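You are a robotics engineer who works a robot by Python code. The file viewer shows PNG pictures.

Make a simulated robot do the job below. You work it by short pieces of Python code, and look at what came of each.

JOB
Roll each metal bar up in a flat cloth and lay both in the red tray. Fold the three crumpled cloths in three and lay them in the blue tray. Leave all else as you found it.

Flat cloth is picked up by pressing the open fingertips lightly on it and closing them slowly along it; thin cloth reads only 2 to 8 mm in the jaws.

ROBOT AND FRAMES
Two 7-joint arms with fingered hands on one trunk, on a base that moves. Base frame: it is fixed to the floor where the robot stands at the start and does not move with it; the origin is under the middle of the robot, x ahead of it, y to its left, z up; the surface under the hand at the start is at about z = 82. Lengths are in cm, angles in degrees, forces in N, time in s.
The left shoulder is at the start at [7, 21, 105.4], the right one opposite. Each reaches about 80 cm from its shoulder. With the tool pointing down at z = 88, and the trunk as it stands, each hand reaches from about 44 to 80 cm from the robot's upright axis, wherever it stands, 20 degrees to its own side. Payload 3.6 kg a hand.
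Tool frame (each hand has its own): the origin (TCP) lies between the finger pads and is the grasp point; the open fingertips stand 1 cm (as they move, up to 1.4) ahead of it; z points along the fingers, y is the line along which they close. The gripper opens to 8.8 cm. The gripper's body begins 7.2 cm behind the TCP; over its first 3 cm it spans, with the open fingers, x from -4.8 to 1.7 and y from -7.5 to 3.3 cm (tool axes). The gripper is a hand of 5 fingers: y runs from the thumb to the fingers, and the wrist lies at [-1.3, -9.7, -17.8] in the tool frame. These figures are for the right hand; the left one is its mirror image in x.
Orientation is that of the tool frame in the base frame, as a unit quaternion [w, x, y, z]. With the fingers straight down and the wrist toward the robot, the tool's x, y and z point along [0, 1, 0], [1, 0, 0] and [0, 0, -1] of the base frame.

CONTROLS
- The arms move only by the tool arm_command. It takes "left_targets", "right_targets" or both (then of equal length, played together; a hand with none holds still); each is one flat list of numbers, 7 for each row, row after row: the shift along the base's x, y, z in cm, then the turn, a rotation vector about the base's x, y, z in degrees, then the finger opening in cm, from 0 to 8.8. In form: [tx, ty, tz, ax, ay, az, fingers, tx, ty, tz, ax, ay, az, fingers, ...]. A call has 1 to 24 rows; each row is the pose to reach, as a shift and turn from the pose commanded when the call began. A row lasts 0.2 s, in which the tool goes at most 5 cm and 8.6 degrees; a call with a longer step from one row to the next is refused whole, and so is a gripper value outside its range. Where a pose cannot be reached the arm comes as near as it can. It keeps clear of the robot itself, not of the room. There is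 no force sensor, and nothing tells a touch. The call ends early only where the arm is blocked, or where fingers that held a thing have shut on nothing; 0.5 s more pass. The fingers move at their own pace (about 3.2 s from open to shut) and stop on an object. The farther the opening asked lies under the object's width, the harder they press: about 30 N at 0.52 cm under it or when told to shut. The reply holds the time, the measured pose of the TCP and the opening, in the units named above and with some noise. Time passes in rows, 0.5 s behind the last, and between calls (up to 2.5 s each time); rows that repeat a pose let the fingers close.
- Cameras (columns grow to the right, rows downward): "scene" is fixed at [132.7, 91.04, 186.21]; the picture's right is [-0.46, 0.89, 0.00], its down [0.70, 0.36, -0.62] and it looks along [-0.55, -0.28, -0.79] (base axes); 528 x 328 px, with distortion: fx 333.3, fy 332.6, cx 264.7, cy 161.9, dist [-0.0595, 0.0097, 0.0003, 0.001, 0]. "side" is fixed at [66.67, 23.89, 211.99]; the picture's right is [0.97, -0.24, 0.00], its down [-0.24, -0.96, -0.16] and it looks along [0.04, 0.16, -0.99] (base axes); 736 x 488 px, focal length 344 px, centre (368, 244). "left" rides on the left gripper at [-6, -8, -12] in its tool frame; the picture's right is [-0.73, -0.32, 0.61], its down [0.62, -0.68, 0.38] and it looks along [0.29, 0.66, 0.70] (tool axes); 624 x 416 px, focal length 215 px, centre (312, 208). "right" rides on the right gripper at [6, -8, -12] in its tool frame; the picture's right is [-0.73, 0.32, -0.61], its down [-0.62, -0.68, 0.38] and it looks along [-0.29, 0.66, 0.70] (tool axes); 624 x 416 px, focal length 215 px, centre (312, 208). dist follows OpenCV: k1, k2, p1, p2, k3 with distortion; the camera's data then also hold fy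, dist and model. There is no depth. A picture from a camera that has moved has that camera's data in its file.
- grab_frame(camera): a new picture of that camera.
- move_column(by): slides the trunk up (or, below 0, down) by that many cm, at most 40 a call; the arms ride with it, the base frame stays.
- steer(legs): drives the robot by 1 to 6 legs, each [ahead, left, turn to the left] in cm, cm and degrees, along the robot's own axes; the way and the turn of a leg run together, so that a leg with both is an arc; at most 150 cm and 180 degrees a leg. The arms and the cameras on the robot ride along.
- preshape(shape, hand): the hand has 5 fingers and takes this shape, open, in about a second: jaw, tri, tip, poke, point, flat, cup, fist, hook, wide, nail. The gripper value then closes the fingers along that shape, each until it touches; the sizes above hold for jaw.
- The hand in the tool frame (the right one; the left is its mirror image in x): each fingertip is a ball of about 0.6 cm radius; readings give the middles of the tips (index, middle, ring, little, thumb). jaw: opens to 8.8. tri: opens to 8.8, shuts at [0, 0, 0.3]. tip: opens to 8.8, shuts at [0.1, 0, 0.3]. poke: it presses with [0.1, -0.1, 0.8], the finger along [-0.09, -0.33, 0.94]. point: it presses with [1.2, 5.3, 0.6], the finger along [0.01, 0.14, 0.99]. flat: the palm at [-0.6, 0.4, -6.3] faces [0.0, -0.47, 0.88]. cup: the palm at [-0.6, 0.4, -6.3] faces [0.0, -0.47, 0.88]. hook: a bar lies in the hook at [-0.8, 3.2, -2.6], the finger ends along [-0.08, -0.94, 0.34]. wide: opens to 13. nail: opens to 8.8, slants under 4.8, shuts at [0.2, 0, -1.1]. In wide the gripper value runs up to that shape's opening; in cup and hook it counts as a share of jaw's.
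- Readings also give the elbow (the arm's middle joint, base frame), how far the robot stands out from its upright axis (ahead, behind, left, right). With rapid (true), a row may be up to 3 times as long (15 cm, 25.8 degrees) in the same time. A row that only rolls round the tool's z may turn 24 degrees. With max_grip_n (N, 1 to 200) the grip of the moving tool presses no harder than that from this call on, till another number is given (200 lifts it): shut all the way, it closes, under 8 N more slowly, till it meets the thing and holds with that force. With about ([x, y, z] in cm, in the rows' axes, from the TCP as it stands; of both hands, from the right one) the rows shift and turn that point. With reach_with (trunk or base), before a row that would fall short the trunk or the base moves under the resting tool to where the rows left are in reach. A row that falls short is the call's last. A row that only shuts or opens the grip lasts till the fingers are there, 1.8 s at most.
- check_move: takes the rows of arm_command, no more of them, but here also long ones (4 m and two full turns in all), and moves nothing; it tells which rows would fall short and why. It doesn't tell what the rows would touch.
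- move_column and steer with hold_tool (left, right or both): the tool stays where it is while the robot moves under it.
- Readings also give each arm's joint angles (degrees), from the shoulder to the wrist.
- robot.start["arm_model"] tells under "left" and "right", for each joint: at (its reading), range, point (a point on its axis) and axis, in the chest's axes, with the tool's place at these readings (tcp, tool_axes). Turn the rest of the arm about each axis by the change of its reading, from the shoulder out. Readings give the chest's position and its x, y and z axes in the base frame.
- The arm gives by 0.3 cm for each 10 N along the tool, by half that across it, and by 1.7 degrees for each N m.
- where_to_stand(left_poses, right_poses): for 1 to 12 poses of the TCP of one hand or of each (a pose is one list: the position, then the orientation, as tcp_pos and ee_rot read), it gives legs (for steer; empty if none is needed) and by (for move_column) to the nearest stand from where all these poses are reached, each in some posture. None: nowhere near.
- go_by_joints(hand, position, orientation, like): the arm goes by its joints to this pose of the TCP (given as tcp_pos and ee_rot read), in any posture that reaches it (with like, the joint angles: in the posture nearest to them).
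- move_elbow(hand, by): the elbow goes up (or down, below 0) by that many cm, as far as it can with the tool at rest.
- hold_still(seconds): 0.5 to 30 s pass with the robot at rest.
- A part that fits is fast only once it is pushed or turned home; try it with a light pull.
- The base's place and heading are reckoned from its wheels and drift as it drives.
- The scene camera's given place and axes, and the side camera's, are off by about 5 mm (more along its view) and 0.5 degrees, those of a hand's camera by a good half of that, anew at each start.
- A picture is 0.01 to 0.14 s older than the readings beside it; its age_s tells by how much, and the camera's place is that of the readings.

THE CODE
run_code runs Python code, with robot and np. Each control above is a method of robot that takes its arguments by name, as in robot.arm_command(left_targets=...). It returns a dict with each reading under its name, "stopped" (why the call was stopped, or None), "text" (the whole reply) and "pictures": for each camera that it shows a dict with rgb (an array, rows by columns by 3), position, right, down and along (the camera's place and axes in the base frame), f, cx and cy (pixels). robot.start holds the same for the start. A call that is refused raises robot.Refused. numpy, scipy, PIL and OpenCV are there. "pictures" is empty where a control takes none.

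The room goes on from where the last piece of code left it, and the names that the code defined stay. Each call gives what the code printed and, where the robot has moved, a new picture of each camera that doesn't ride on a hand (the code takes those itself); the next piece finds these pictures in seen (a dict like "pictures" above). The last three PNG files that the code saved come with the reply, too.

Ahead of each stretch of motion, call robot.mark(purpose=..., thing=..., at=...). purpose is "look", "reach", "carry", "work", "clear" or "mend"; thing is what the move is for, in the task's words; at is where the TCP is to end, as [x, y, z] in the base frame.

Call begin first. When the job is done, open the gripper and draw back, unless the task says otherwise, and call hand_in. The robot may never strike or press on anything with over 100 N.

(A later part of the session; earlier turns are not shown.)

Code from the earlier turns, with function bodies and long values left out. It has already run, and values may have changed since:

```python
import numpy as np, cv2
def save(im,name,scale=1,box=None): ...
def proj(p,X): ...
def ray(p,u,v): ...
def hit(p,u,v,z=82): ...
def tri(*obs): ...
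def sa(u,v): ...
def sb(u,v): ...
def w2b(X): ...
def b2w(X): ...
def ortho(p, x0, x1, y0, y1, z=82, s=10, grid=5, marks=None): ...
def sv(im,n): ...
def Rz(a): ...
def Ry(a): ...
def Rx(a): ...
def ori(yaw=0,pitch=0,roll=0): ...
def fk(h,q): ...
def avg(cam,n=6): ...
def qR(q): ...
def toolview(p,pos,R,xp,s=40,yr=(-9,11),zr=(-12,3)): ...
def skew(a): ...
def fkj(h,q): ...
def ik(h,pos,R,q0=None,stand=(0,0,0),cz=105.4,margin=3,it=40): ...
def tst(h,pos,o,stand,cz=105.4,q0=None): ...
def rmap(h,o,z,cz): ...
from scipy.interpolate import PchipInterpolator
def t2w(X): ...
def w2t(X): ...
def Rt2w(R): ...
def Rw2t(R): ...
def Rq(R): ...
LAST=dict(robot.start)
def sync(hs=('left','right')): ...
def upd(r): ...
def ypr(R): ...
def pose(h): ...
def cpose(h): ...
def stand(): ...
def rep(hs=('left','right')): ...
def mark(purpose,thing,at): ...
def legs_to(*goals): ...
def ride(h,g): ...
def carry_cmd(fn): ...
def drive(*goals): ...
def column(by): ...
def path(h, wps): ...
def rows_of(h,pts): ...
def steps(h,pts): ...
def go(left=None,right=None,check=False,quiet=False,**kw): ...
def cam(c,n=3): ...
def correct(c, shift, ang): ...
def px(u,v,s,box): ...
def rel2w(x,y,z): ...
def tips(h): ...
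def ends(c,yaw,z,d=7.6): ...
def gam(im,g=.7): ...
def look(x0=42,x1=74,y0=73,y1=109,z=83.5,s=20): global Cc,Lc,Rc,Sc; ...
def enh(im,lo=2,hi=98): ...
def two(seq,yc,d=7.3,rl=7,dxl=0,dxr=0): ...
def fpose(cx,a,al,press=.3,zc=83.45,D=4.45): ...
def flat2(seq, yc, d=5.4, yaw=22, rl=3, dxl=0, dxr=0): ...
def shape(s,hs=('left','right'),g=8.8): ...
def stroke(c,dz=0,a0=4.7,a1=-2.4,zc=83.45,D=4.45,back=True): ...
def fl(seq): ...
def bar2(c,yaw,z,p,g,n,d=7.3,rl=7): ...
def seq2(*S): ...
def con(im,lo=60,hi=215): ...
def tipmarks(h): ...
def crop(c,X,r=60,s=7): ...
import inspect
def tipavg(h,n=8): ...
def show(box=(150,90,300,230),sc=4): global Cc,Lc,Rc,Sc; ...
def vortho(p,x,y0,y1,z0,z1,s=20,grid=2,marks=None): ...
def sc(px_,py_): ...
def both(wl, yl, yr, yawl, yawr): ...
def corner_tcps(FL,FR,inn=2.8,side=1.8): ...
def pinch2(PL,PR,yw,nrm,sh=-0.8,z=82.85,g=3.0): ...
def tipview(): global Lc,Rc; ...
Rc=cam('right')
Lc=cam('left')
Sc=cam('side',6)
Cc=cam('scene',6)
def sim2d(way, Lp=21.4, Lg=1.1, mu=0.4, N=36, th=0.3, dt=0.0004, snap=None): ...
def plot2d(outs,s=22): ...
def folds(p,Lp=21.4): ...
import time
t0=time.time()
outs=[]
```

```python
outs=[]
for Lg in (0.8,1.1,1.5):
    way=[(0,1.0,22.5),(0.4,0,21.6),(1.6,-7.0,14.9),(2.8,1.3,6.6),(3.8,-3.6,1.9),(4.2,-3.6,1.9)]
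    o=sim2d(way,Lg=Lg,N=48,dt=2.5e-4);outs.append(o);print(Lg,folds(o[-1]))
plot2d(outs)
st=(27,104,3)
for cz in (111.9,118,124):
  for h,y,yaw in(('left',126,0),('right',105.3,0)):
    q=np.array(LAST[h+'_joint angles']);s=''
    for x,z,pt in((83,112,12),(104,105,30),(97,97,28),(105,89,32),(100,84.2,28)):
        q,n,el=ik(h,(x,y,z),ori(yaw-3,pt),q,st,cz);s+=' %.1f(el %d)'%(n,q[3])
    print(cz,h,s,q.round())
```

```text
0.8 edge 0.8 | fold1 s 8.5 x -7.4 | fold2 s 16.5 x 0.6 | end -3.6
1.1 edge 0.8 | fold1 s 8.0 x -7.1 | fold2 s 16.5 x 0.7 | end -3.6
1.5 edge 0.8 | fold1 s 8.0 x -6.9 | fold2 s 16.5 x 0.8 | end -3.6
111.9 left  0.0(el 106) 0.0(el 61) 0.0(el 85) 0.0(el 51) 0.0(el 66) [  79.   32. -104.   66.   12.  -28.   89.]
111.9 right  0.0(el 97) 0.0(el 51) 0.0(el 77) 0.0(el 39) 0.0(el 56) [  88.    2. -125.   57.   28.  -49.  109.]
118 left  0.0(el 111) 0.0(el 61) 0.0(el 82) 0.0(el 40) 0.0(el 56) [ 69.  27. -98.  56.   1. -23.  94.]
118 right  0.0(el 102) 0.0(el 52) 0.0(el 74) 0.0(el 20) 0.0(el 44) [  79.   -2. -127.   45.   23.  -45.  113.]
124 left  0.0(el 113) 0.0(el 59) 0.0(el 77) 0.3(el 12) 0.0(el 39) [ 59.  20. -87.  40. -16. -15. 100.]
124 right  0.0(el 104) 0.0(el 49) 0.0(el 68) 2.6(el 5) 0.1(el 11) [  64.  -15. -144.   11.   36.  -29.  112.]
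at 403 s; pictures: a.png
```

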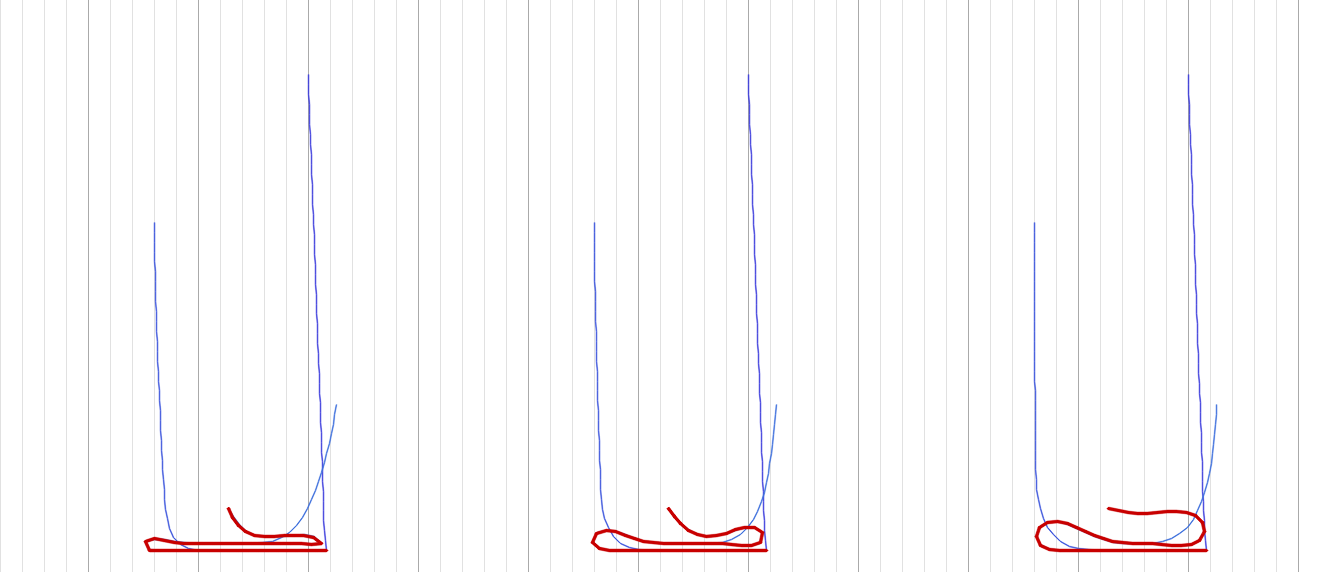

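```python
sv(np.hstack([con(ortho(Sc,-40,50,15,100,z=z,s=7,grid=10)) for z in(10,28)]),'a.png')
print(LAST['text'][-900:])
save(con(Cc['rgb']),'c.png',2.5)
```

```text
0.6
left_shape: jaw
left_fingertips: [[-0.51, 0.81, 0.25], [0.93, 0.73, 0.21], [2.27, 0.42, -0.02], [3.54, 0.52, -1.03], [-0.08, -0.35, -0.01]]
left_joint angles: [91.4, 36.0, -113.0, 85.9, 51.2, -54.2, 80.8]
left_elbow: [59.2, 82.9, 111.5]
right_tcp_pos: [78.95, 38.19, 82.98]
right_ee_rot: [0.015, 0.74, 0.673, 0.012]
right_grip_width: 0.8
right_shape: jaw
right_fingertips: [[0.51, 1.03, 0.31], [-1.05, 0.99, 0.28], [-2.33, 0.52, -0.05], [-3.48, 0.64, -0.98], [0.1, -0.36, -0.04]]
right_joint angles: [94.3, 14.0, -119.0, 77.7, 57.4, -46.0, 77.6]
right_elbow: [47.9, 21.0, 112.9]
left joints allow a turn about the tool's z of: [30.0, -80.0]
trunk travel left (down, up): [-65.4, 28.6]
robot x, y, heading: [17.91, 55.17, -13.7]
stands out: [68.0, 27.0, 44.0, 34.0]
chest position: [18.19, 55.17, 111.98]
chest axes: [[0.9702, -0.2422, -0.0029], [0.2422, 0.9702, -0.0003], [0.0029, -0.0004, 1.0]]
at 403 s; pictures: a.png, c.png
```

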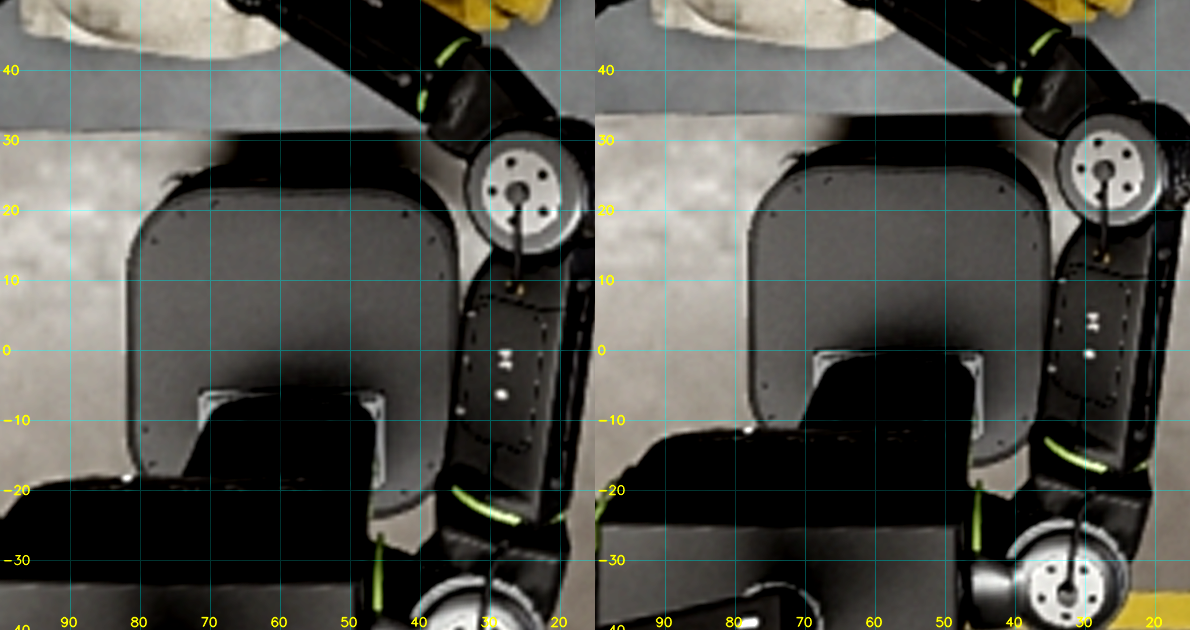

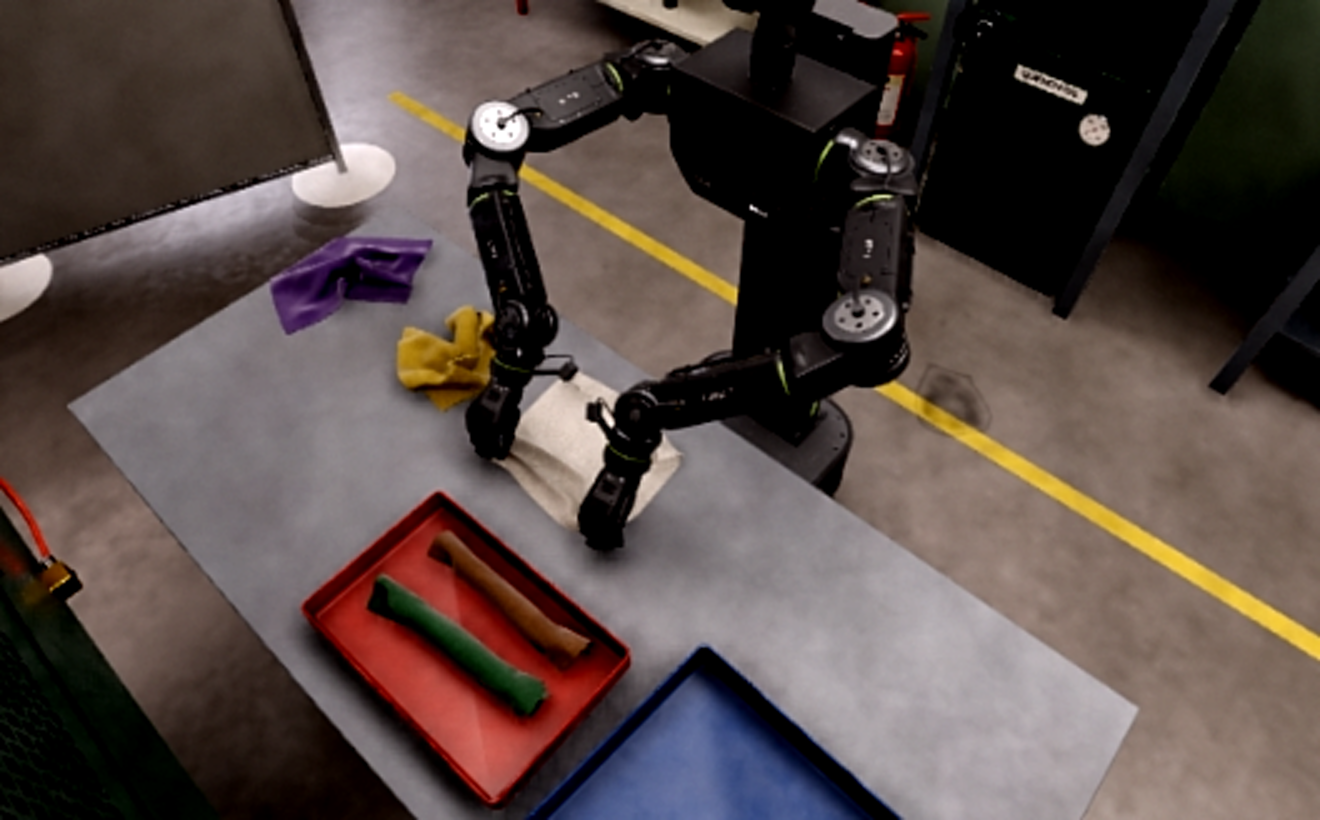

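```python
mark('carry','white cloth to the blue tray',[85,125,112])
go(left=[((66.3,75.8,87),(8,3),None,3),((62.5,77.5,112),(2,15),None,11)],right=[((65.9,55.1,87),(8,3),None,3),((63,56.8,112),(2,15),None,11)])
for i in range(10): robot.grab_frame(camera='scene')
show()
sv(np.hstack([con(vortho(c,62,50,84,82,116,s=16)) for c in (Cc,Lc,Rc)]),'a.png')
```

```text
left [ 62.55  77.58 111.93] [ 1.9 15.  -0.1] g 0.59 dev [ 0.05  0.08 -0.07] q [ 122   52 -103  107   67  -68   63]
right [ 63.12  56.93 112.07] [ 2.4 15.   0. ] g 0.79 dev [0.12 0.13 0.07] q [ 125   18 -107   93   72  -67   79]
t 406.5 stand [ 3.7 57.2 -0.1] cz 111.73 stopped None
at 408 s; pictures: scene, side, b.png, c.png, a.png
```

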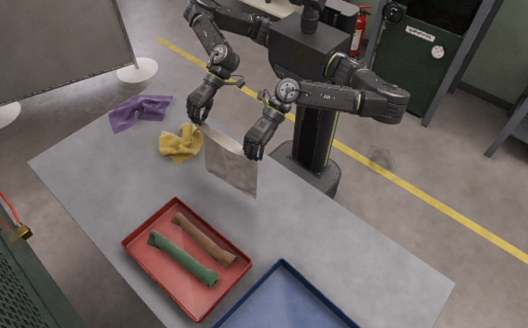

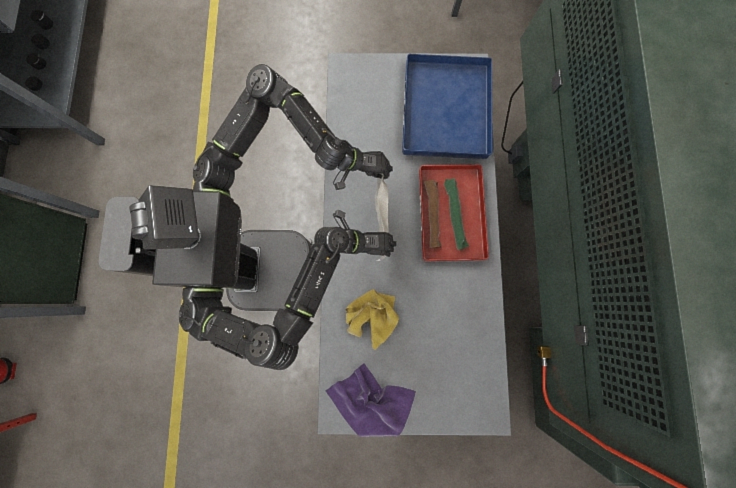

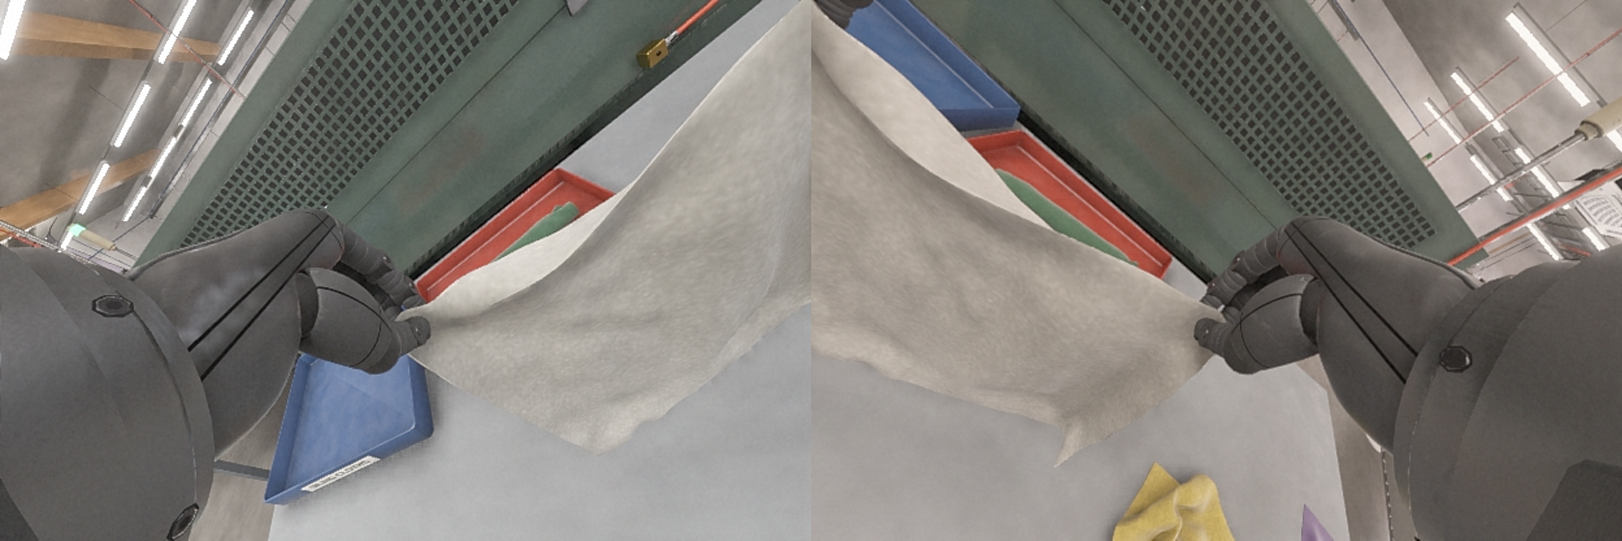

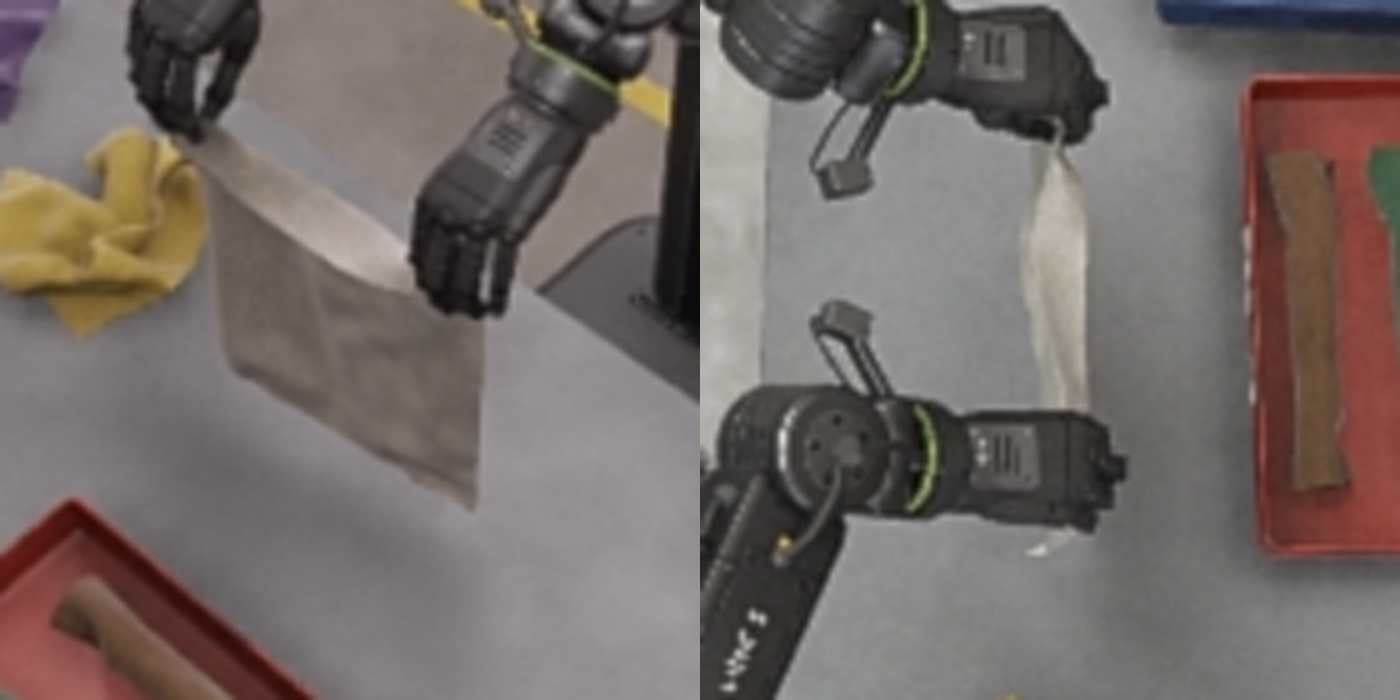

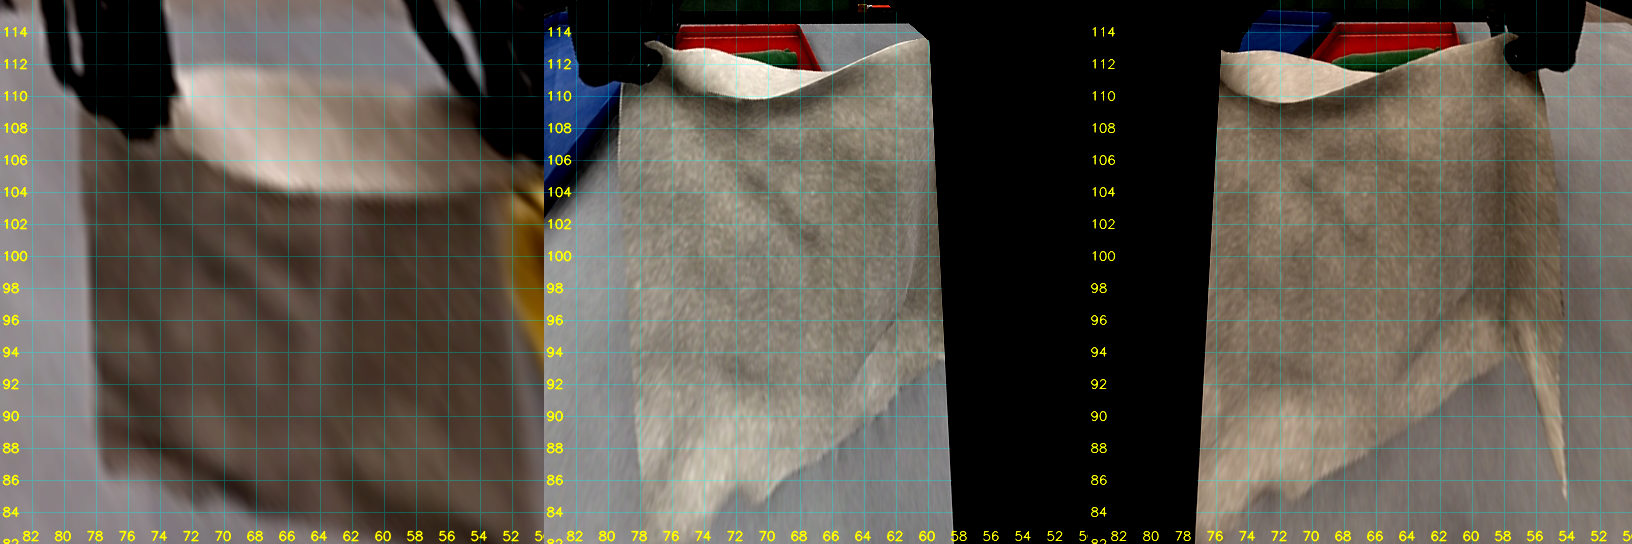

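```python
m=(pose('left')[0]+pose('right')[0])/2;m[2]=(m[2]+82)/2
u,v=proj(Cc,w2b(m)).round().astype(int)
for nm,o in dict(l=((Lc,459,348),sc(474,512)),r=((Rc,189,358.5),sc(228,358)),lm=((Lc,640/1.3,424/1.3),(Rc,(868-811)/1.3,361/1.3))).items():
    X,e=tri(*o);print(nm,b2w(X).round(1),e)
mark('carry','white cloth to the blue tray',[85,125,112])
drive((27,103,2))
sync()
for i in range(6): robot.grab_frame(camera='scene')
show()
sv(np.hstack([ortho(c,66,112,92,146,z=87,s=10,grid=5) for c in(Sc,Lc,Rc)]),'a.png')
```

```text
l [61.3 77.1 85. ] [0.01, 0.01]
r [62.8 53.1 83.3] [0.46, 0.46]
lm [61.4 72.1 87.8] [0.12, 0.12]
[[24.1, 45.4, 2.1]]
left [ 85.46 125.83 111.91] [ 3.7 14.9 -0.1] g 0.59 dev [ 0.04  0.08 -0.07] q [ 122   52 -103  107   67  -68   63]
right [ 86.66 105.19 112.06] [ 4.3 15.   0.1] g 0.79 dev [0.11 0.13 0.07] q [ 125   18 -107   93   72  -67   79]
t 411.2 stand [ 26.9 103.6   1.2] cz 111.73 stopped None
at 413 s; pictures: scene, side, b.png, c.png, a.png
```

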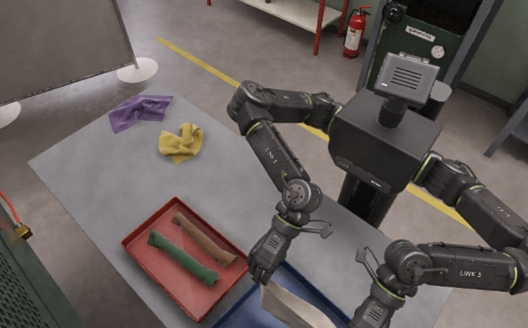

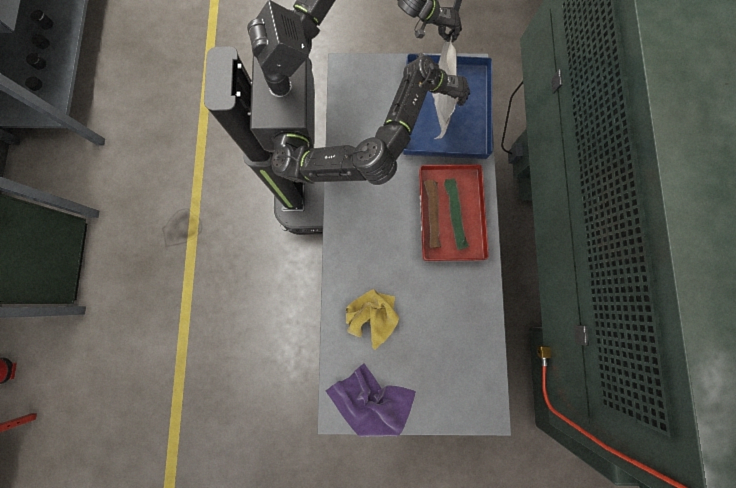

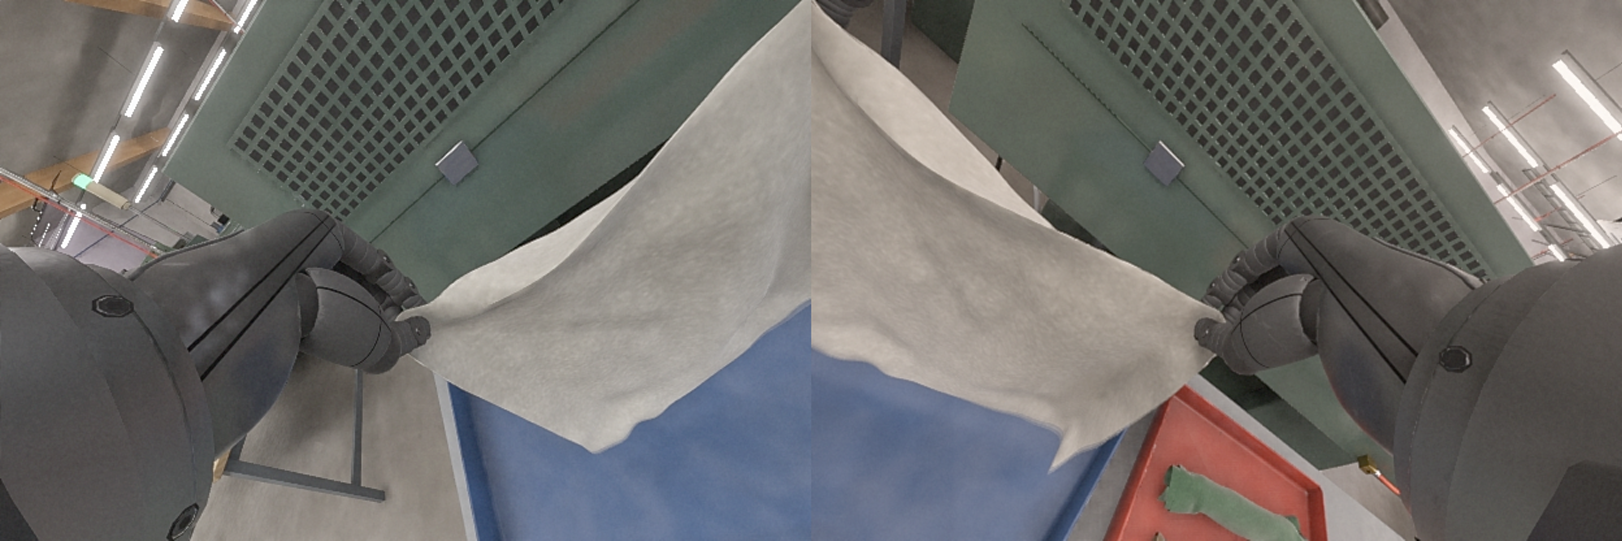

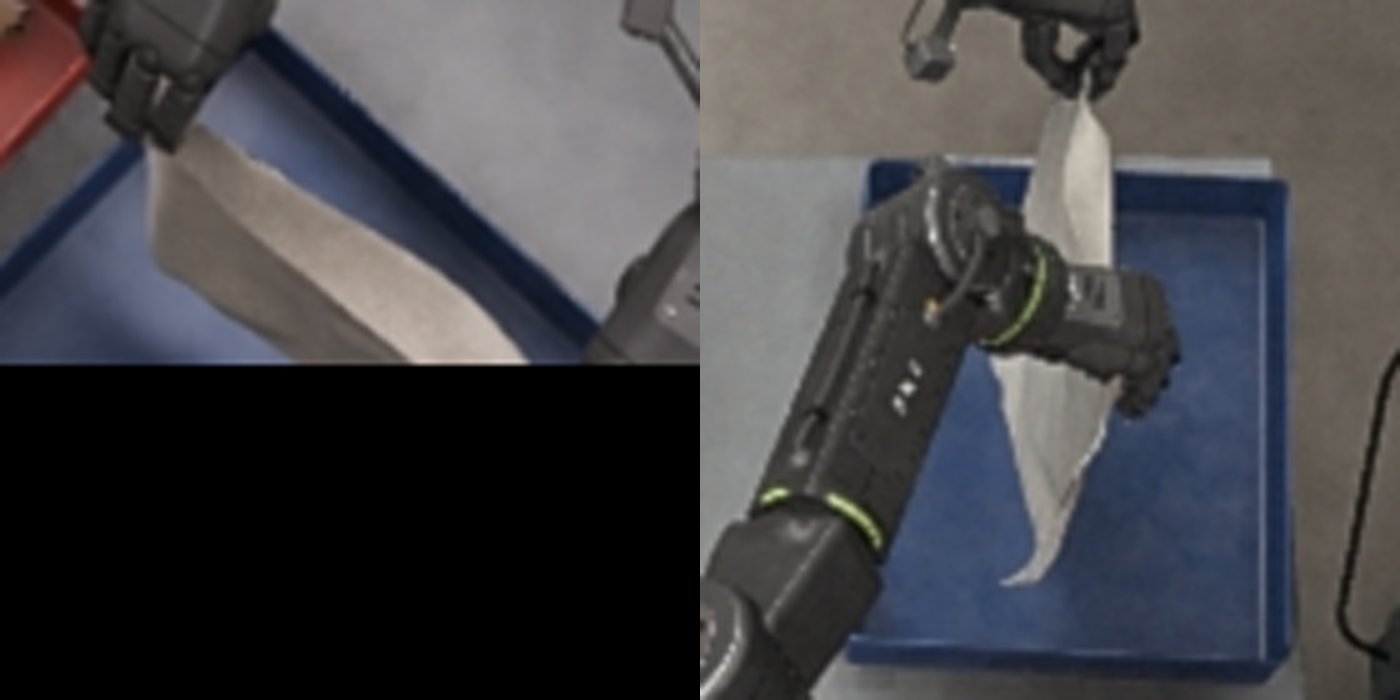

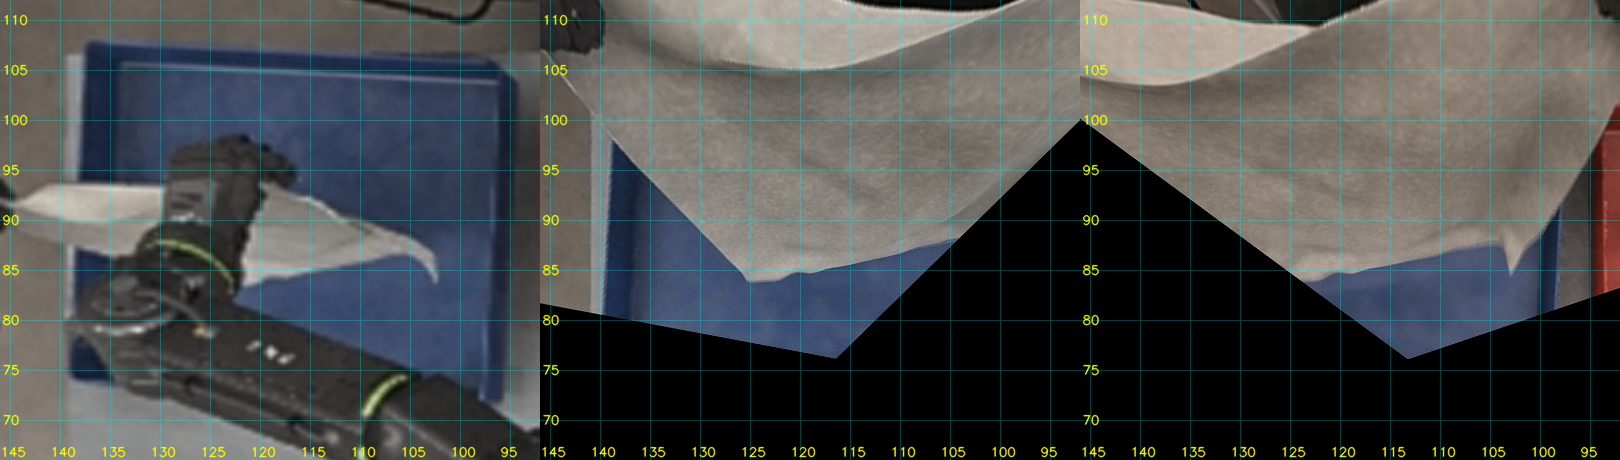

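```python
Lc=cam('left');Rc=cam('right');Sc=cam('side');Cc=cam('scene')
sv(np.hstack([ortho(c,74,108,74,106,z=85.4,s=16,grid=2) for c in(Sc,Rc,Cc)]),'a.png')
m=(pose('left')[0]+pose('right')[0])/2;m[2]=(m[2]+82)/2
def markpts(c,pts,X,r,s):
    im=crop(c,X,r,s).copy();u,v=proj(c,w2b(X)).round()
    for p in pts:
        a,b=proj(c,w2b(p));cv2.circle(im,(int((a-u+r+.5)*s),int((b-v+r+.5)*s)),4,(255,0,0),1)
    return im,(u-r,v-r)
im,o=markpts(Sc,list(tips('left'))+list(tips('right')),m,75,6);print(o)
sv(im,'c.png')
save(np.hstack([con(Lc['rgb'])[200:416,380:624],con(Rc['rgb'])[200:416,0:244]]),'b.png',3.3)
```

```text
(np.float64(369.0), np.float64(17.0))
at 413 s; pictures: a.png, c.png, b.png
```

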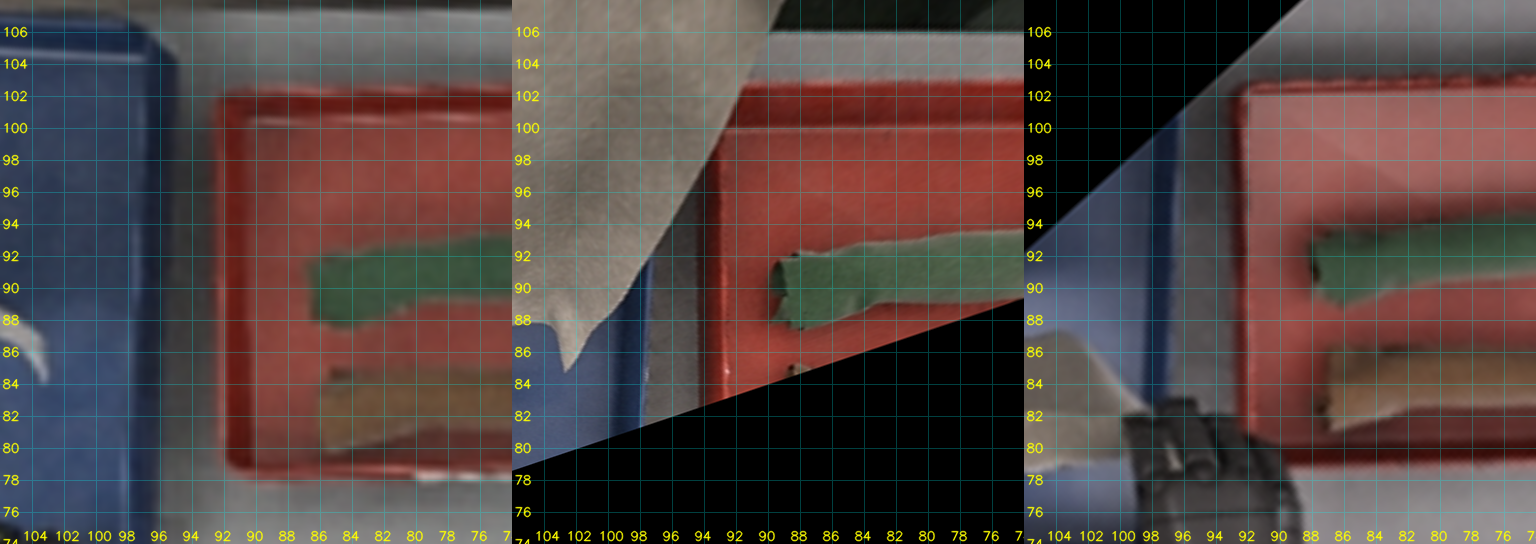

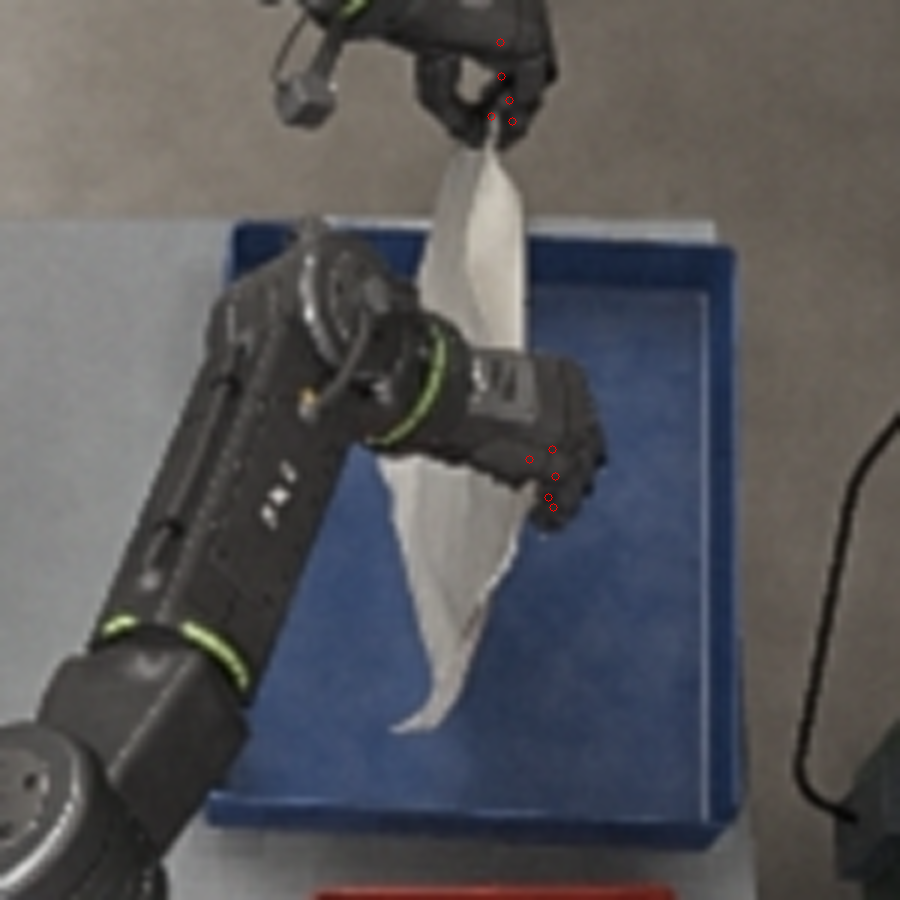

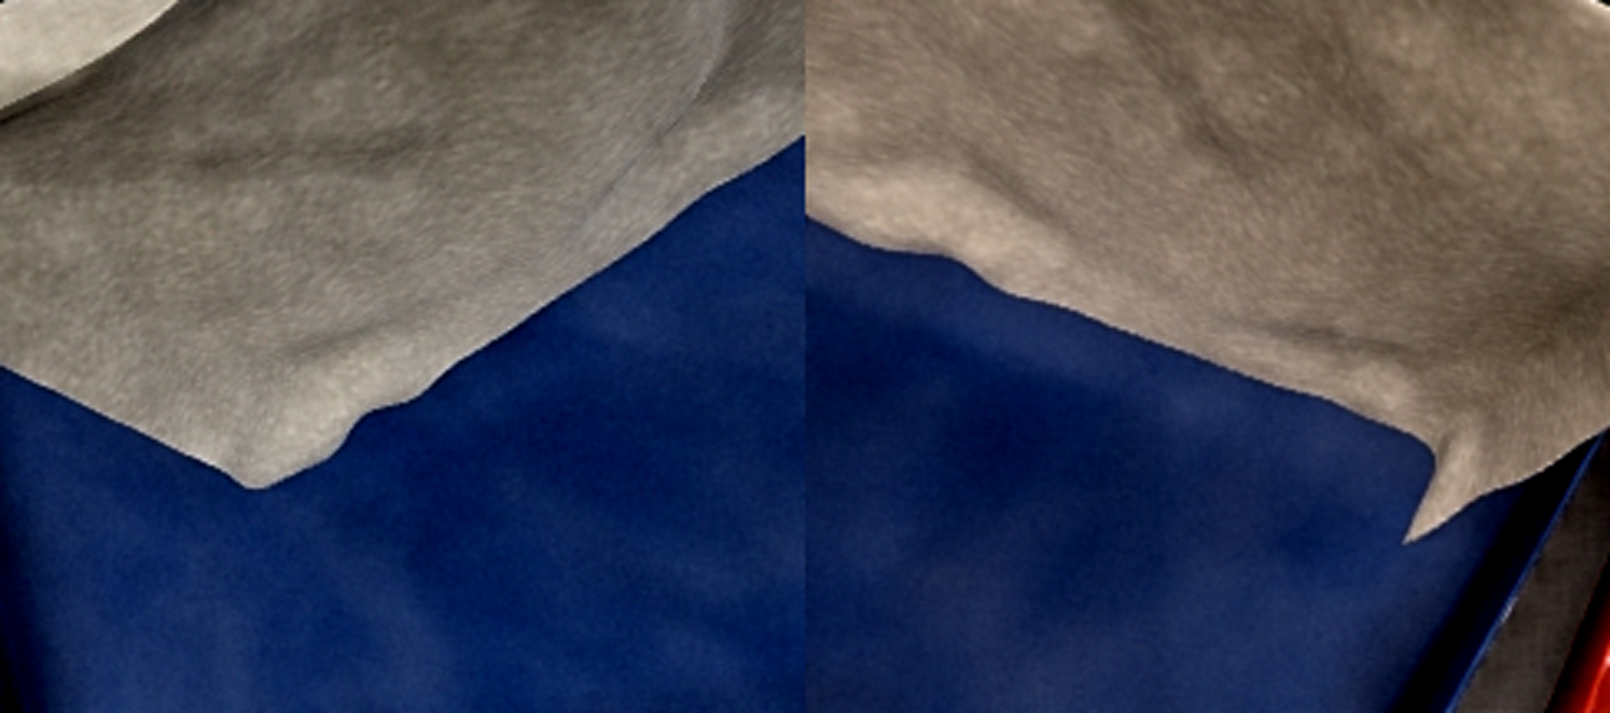

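```python
correct((86,110),(-0.2,-0.7),0)
Lc=cam('left');Rc=cam('right')
for nm,o in dict(r=((Rc,181.8,364.5),(Sc,433.5,138.3)),notch=((Lc,490.6,325.2),(Rc,43.9,278.2))).items():
    X,e=tri(*o);print(nm,b2w(X).round(1),e)
rep()
# height at which the two hand views of the lower edge agree
def edge_pts(c,pts,z): return np.array([b2w(hit(c,u,v,z)) for u,v in pts]).round(1)
eL=[(380+a/3.3,200+b/3.3) for a,b in((255,490),(330,457),(365,413),(415,398),(460,360),(600,272),(710,192),(800,138))]
eR=[((a-805)/3.3,200+b/3.3) for a,b in((810,215),(880,247),(950,258),(1010,293),(1100,320),(1250,378),(1350,412),(1432,452))]
for z in(85,87,89):
    print(z,edge_pts(Lc,eL,z)[:,:2].tolist());print('  ',edge_pts(Rc,eR,z)[:,:2].tolist())
```

```text
r [ 83.8 102.3  87.3] [0.21, 0.21]
notch [ 84.4 119.7  87.3] [0.01, 0.01]
left [ 85.26 125.13 111.91] [ 3.7 14.9 -0.1] g 0.59 dev [0. 0. 0.] q [ 122   52 -103  107   67  -68   63]
right [ 86.46 104.49 112.06] [ 4.3 15.   0.1] g 0.79 dev [0. 0. 0.] q [ 125   18 -107   93   72  -67   79]
t 411.2 stand [ 26.7 102.9   1.2] cz 111.73 stopped None
85 [[84.1, 124.7], [84.2, 121.7], [85.1, 119.8], [84.9, 118.0], [85.5, 116.0], [86.4, 110.7], [87.3, 106.6], [87.7, 103.7]]
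   [[84.2, 123.8], [84.4, 121.8], [85.1, 120.4], [85.1, 118.3], [85.7, 115.7], [86.5, 110.5], [87.3, 106.6], [87.6, 102.9]]
87 [[83.6, 124.4], [83.7, 121.5], [84.5, 119.7], [84.4, 118.1], [84.9, 116.1], [85.7, 111.1], [86.6, 107.2], [87.0, 104.5]]
   [[83.7, 123.0], [83.9, 121.2], [84.5, 119.8], [84.5, 117.8], [85.1, 115.4], [85.9, 110.4], [86.6, 106.8], [86.9, 103.3]]
89 [[83.1, 124.0], [83.2, 121.3], [83.9, 119.6], [83.8, 118.1], [84.3, 116.3], [85.1, 111.6], [85.9, 107.9], [86.3, 105.3]]
   [[83.2, 122.3], [83.4, 120.5], [84.0, 119.2], [84.0, 117.3], [84.6, 115.0], [85.3, 110.4], [86.0, 107.0], [86.3, 103.6]]
at 413 s; pictures: none, as the robot has not moved
```

```python
outs=[]
for Lg in (0.8,1.1,1.5):
    way=[(0,1.0,25.8),(0.4,0,24.9),(1.6,-8.1,17.0),(2.8,1.4,7.6),(3.8,-4.9,2.1),(4.2,-4.9,2.1)]
    o=sim2d(way,Lp=24.7,Lg=Lg,N=54,dt=2.5e-4);outs.append(o);print(Lg,folds(o[-1],24.7))
FLOOR=82.35
def pair(x,z,pitch,g,n,yc=115.5,half=10.35,ang=-3,yawl=0,yawr=0,dzl=0,dzr=0):
    t=np.array([-np.sin(np.radians(ang)),np.cos(np.radians(ang))]);c=np.array([x,yc])
    return ((*(c+half*t),z+dzl),(ang+yawl,pitch),g,n),((*(c-half*t),z+dzr),(ang+yawr,pitch),g,n)
def pairs(wl,**k):
    P=[pair(*w,**k) for w in wl];return dict(left=[p[0] for p in P],right=[p[1] for p in P])
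x0=77.6
W1=[(x0,110.5,8,None,7),(x0-0.6,FLOOR+25.6,6,None,3),(x0+8.1,FLOOR+17.0,5,None,8)]
W2=[(x0-1.4,FLOOR+7.6,0,None,8)];W3=[(x0+4.9,FLOOR+2.2,-20,None,7)]
r=go(**pairs(W1+W2+W3),check=True)
```

```text
0.8 edge 0.9 | fold1 s 9.6 x -8.7 | fold2 s 18.8 x 0.2 | end -4.9
1.1 edge 0.9 | fold1 s 9.6 x -8.3 | fold2 s 18.8 x 0.3 | end -4.9
1.5 edge 0.9 | fold1 s 9.6 x -8.1 | fold2 s 18.8 x 0.4 | end -4.9
left rows 33 max step 2.2 cm 2.9 deg
right rows 33 max step 2.2 cm 2.9 deg
every row is in reach
left fingertips at the last pose, as now bent (base frame): [[112.0, 103.2, 84.0], [112.3, 104.5, 84.2], [112.5, 105.9, 84.5], [113.3, 107.0, 85.4], [111.2, 103.9, 84.7]]
right fingertips at the last pose, as now bent (base frame): [[106.5, 84.2, 83.9], [106.0, 82.8, 84.1], [105.3, 81.6, 84.4], [105.5, 80.3, 85.3], [105.4, 84.0, 84.6]]
at 413 s; pictures: scene, side
```

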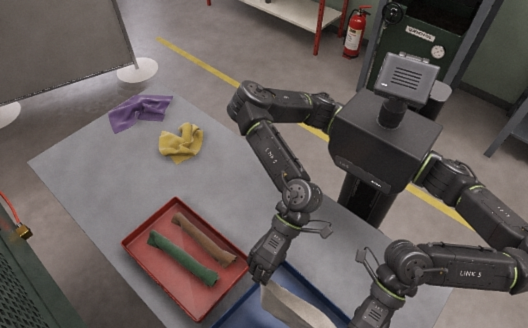

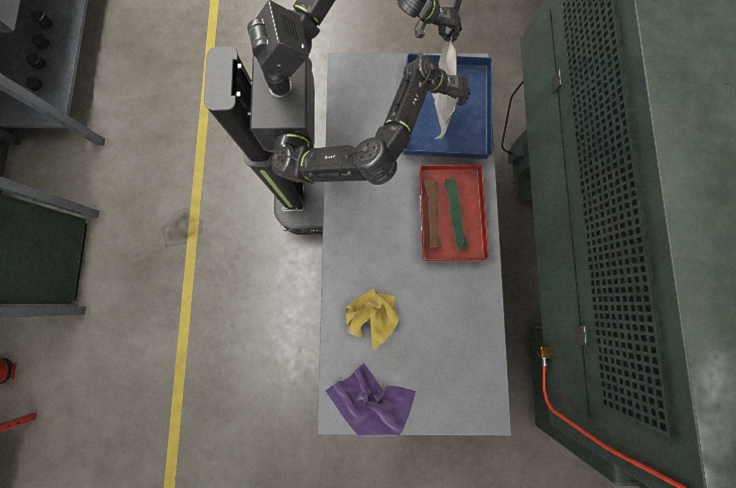

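```python
mark('work','fold the white cloth in three into the blue tray',[x0+4.9,125.8,FLOOR+2.2])
go(**pairs(W1))
def traylook(x0=70,x1=100,s=16):
    global Lc,Rc,Cc,Sc
    Lc=cam('left');Rc=cam('right');Cc=cam('scene');Sc=cam('side')
    save(gam(np.hstack([Lc['rgb'],Rc['rgb']])),'b.png',1.3)
    sv(np.hstack([ortho(c,x0,x1,98,132,z=82.6,s=s,grid=2) for c in(Sc,Lc,Rc)]),'a.png')
    sv(np.hstack([crop(Cc,[84,108,86],60,6),crop(Sc,[88,115,86],60,6)]),'c.png')
traylook()
```

```text
left [ 86.21 125.78  99.41] [-3.1  5.2  0.1] g 0.59 dev [-0.04 -0.06  0.06] q [ 110   52 -108  104   67  -57   56]
right [ 85.11 105.1   99.41] [-3.   5.2 -0.1] g 0.78 dev [-0.05 -0.06  0.06] q [ 119   12 -118   94   73  -64   93]
t 417.5 stand [ 26.7 102.9   1.2] cz 111.76 stopped None
at 418 s; pictures: scene, side, b.png, a.png, c.png
```

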